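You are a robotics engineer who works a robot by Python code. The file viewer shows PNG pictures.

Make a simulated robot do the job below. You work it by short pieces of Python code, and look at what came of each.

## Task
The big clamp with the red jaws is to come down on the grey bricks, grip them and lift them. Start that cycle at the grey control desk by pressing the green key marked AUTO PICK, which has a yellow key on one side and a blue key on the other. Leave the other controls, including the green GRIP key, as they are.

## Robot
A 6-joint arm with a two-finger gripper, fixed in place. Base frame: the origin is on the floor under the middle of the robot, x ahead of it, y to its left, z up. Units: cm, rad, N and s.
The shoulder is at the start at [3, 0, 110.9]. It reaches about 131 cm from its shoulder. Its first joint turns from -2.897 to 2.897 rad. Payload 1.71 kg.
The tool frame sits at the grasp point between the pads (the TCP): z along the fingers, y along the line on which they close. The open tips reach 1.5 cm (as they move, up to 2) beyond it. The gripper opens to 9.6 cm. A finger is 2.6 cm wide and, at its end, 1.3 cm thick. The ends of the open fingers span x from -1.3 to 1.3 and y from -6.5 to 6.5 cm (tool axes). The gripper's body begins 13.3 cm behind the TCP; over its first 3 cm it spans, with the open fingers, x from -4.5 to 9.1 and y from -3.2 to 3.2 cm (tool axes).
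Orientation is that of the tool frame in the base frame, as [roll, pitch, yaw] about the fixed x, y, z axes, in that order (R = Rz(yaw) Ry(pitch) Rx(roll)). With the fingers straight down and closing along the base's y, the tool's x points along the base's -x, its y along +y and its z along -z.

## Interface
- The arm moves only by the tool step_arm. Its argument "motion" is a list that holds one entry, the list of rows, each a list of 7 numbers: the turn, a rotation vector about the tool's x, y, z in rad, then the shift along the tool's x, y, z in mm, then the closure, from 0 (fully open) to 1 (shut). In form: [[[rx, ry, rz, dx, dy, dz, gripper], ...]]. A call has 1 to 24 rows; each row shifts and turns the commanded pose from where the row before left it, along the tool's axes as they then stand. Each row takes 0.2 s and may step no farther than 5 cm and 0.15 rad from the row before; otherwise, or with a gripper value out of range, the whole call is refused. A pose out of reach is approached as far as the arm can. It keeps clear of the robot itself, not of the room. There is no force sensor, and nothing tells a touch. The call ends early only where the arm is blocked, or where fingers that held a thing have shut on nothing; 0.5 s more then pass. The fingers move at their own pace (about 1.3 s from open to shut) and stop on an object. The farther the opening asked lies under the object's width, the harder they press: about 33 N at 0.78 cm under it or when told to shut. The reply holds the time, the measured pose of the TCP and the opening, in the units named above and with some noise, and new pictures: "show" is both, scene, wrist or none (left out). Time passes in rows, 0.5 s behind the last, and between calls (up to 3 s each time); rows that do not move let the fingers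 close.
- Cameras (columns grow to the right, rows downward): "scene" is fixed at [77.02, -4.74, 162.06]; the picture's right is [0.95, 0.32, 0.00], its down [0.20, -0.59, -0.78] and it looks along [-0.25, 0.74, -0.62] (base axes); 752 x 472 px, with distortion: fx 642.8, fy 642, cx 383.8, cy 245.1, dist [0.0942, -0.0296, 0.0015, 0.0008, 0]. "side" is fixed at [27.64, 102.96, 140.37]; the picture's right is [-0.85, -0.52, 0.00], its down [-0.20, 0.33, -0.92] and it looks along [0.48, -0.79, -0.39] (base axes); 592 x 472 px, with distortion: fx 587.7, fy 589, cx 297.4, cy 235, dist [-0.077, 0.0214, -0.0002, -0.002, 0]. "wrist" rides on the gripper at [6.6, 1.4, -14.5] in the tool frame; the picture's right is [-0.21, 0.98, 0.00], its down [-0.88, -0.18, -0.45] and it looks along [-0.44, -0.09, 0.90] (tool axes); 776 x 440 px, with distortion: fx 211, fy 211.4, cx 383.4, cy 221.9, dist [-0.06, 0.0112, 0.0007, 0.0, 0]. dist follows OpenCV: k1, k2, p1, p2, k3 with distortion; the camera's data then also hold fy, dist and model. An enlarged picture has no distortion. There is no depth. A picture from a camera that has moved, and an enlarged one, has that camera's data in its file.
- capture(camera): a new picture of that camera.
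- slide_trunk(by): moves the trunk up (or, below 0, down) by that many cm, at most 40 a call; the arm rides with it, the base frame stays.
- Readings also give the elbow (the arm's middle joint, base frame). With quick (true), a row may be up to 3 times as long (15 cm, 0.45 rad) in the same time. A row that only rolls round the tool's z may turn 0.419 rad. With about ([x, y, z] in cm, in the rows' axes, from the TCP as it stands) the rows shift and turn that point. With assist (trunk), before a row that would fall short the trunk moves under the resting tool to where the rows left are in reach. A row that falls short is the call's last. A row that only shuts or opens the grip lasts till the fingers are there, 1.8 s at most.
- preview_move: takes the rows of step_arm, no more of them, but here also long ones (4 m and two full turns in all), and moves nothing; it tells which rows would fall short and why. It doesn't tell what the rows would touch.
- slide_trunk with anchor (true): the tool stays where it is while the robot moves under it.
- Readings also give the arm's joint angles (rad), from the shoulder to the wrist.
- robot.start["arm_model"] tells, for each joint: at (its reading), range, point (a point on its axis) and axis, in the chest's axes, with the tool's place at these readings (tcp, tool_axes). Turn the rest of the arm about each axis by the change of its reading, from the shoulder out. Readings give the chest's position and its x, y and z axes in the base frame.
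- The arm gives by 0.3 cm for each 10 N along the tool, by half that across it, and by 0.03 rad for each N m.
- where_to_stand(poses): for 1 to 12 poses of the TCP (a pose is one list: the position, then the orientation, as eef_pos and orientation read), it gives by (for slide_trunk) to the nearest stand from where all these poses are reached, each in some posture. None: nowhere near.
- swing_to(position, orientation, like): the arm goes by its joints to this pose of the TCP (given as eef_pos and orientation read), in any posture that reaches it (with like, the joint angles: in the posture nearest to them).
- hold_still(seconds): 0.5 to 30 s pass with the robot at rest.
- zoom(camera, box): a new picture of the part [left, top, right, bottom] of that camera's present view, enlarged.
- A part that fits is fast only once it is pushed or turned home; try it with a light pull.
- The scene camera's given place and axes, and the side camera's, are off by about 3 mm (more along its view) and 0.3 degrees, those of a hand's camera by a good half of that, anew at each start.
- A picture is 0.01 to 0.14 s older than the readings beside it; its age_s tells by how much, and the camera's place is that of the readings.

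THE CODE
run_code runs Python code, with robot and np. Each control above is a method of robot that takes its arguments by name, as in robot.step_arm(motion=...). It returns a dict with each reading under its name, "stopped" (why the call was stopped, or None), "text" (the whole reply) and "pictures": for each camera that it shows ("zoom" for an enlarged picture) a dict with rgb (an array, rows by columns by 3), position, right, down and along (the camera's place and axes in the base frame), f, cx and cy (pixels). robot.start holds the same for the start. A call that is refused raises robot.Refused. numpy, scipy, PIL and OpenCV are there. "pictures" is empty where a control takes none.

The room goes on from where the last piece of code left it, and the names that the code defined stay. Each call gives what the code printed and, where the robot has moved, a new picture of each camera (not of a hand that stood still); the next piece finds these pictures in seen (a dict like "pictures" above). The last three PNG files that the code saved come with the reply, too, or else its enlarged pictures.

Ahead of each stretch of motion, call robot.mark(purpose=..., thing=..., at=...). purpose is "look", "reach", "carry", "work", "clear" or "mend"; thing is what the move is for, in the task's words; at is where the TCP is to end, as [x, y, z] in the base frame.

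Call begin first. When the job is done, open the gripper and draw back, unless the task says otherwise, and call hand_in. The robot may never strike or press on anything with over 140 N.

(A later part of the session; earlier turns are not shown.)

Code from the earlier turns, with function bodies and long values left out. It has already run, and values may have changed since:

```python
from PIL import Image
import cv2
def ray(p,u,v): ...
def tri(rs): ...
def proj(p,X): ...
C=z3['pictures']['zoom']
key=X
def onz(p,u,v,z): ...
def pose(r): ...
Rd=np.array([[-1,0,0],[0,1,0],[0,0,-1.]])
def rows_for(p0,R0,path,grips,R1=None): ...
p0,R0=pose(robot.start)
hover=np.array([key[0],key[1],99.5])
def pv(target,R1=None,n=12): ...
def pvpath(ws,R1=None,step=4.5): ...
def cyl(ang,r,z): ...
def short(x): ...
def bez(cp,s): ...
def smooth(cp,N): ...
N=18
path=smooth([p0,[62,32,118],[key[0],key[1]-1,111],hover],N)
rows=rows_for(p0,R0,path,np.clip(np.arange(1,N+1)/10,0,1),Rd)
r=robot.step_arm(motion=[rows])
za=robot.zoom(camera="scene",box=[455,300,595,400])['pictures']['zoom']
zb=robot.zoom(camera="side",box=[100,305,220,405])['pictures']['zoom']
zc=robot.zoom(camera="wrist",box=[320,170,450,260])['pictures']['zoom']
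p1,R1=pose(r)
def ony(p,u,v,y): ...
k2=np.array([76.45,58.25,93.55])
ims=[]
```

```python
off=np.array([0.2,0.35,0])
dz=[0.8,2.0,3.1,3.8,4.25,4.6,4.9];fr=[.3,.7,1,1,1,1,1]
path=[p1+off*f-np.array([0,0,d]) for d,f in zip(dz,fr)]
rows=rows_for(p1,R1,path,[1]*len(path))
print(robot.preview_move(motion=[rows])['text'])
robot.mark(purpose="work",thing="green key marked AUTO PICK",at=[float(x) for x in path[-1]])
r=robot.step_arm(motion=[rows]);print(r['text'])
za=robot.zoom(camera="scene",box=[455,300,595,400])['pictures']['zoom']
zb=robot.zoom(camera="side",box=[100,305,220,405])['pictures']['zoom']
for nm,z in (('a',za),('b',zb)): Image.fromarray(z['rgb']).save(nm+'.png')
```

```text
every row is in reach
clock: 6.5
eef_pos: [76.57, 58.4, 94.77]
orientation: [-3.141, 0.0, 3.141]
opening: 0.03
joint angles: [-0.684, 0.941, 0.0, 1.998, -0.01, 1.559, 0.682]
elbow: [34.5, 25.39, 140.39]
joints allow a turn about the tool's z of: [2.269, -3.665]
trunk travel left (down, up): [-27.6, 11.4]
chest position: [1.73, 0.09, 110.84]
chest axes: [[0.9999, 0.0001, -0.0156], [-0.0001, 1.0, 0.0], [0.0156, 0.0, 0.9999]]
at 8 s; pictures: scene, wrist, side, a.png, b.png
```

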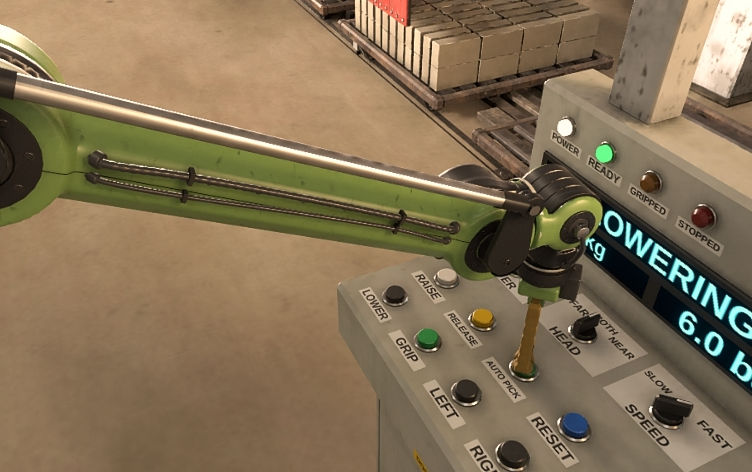

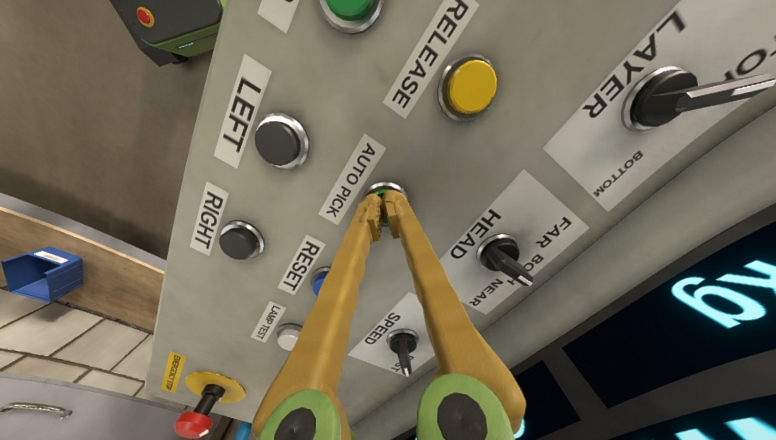

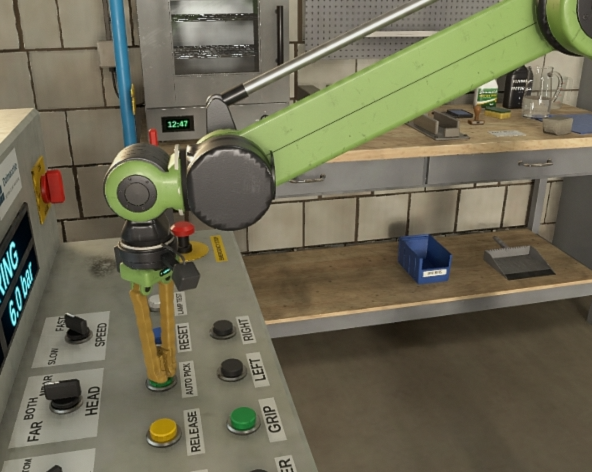

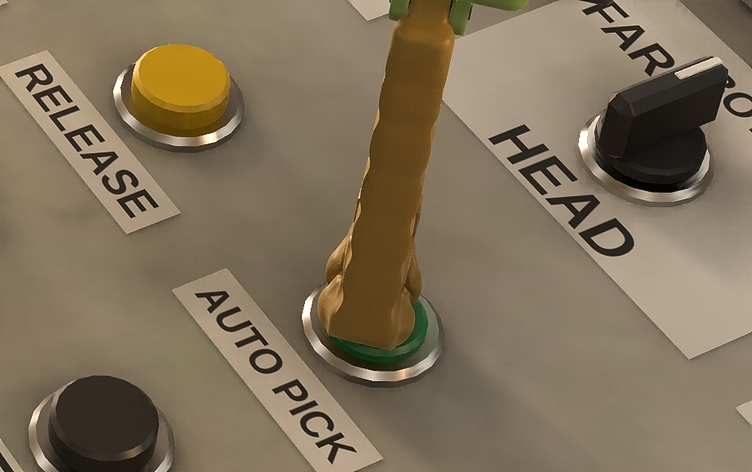

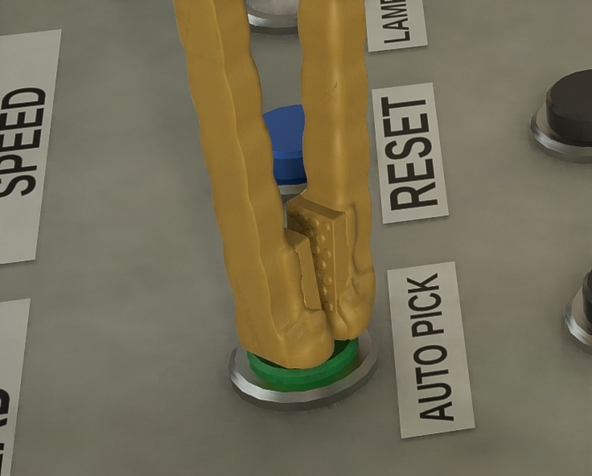

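```python
p2,R2=pose(r)
end=np.array([61.,43.,108.])
N=12
path=smooth([p2,p2+[0,0,10],[72,54,107],end],N)
g=[1,1,1,1,.85,.7,.55,.4,.25,.1,0,0]
rows=rows_for(p2,R2,path,g)
print(np.round(path,1))
t_=robot.preview_move(motion=[rows])['text'];print(t_)
if t_.startswith('every'):
    robot.mark(purpose="clear",thing="green key marked AUTO PICK",at=[float(x) for x in end])
    r=robot.step_arm(motion=[rows]);print(r['text'])
```

```text
[[ 76.6  58.4  95.3]
 [ 76.5  58.3  96.9]
 [ 76.2  58.   99.3]
 [ 75.2  57.1 102. ]
 [ 73.5  55.4 104.3]
 [ 71.2  53.1 105.8]
 [ 68.7  50.7 106.7]
 [ 66.3  48.3 107.3]
 [ 64.2  46.2 107.6]
 [ 62.5  44.5 107.8]
 [ 61.4  43.4 108. ]
 [ 61.   43.  108. ]]
every row is in reach
clock: 11.6
eef_pos: [60.87, 42.92, 107.93]
orientation: [-3.141, 0.0, 3.141]
opening: 9.62
joint angles: [-0.654, 0.415, 0.0, 2.079, -0.01, 1.559, 0.653]
elbow: [19.01, 12.49, 156.29]
joints allow a turn about the tool's z of: [2.269, -3.491]
trunk travel left (down, up): [-27.6, 11.4]
chest position: [1.74, 0.09, 110.83]
chest axes: [[0.9999, 0.0, -0.0156], [0.0, 1.0, 0.0], [0.0156, 0.0, 0.9999]]
at 12 s; pictures: scene, wrist, side
```

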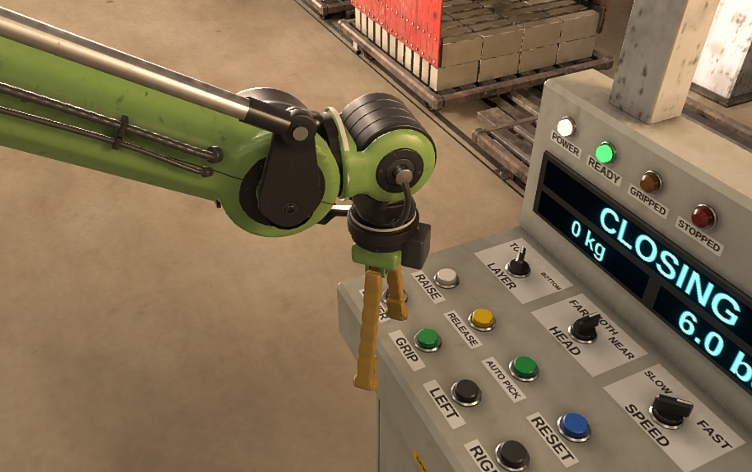

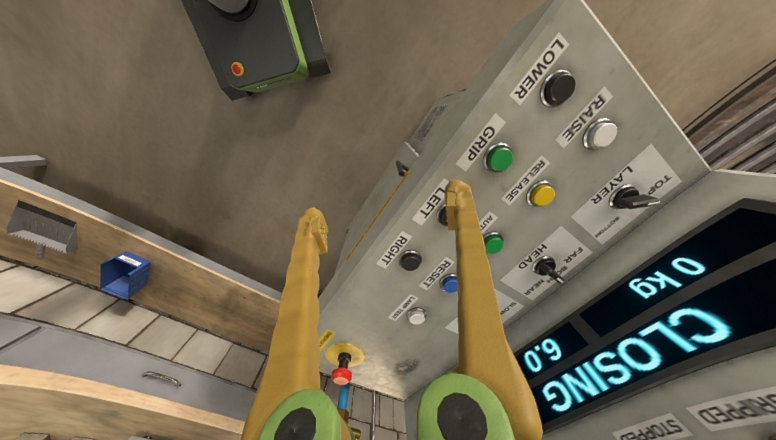

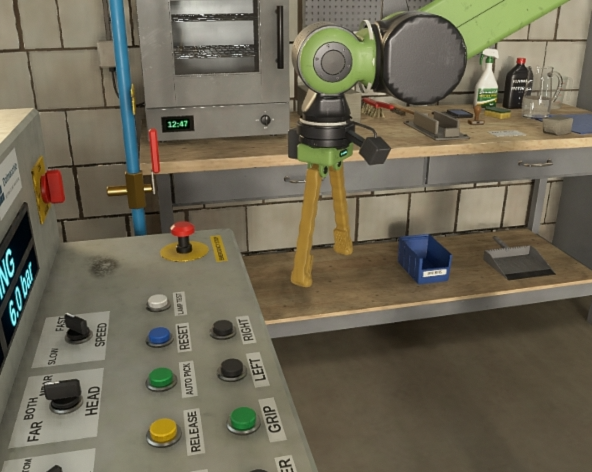

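```python
r=robot.hold_still(seconds=6);print(r['text'])
```

```text
clock: 17.6
eef_pos: [60.88, 42.94, 107.92]
orientation: [-3.14, -0.001, 3.141]
opening: 9.62
joint angles: [-0.654, 0.415, 0.0, 2.077, -0.01, 1.56, 0.654]
elbow: [19.01, 12.49, 156.29]
trunk travel left (down, up): [-27.6, 11.4]
chest position: [1.74, 0.09, 110.83]
chest axes: [[0.9999, 0.0, -0.0157], [0.0, 1.0, -0.0001], [0.0157, 0.0001, 0.9999]]
at 18 s; pictures: scene, wrist, side
```

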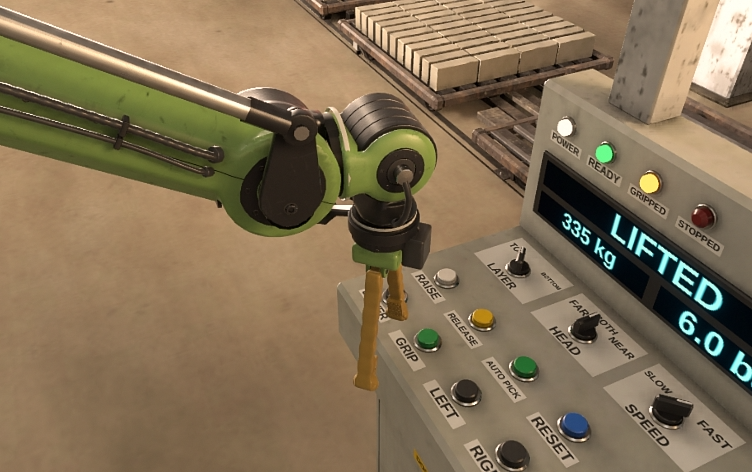

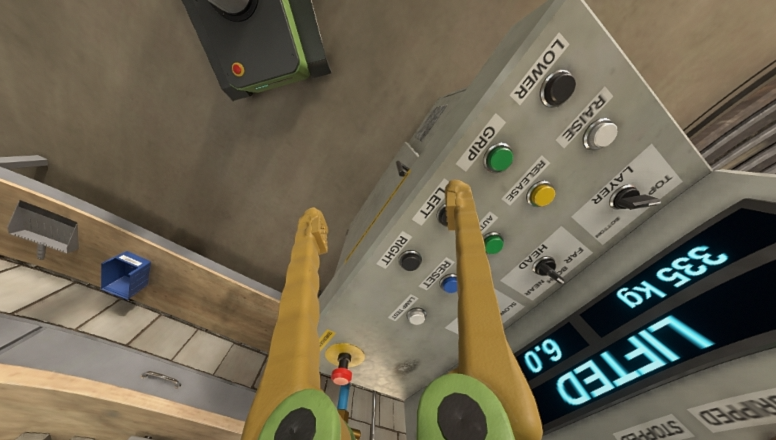

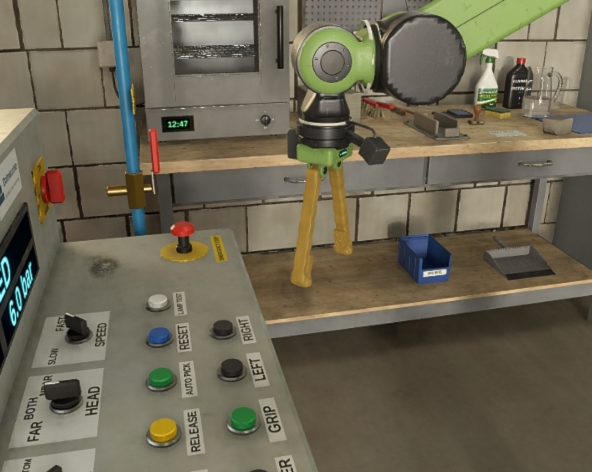

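Request:
hand_in()

```text
Handed in.
```

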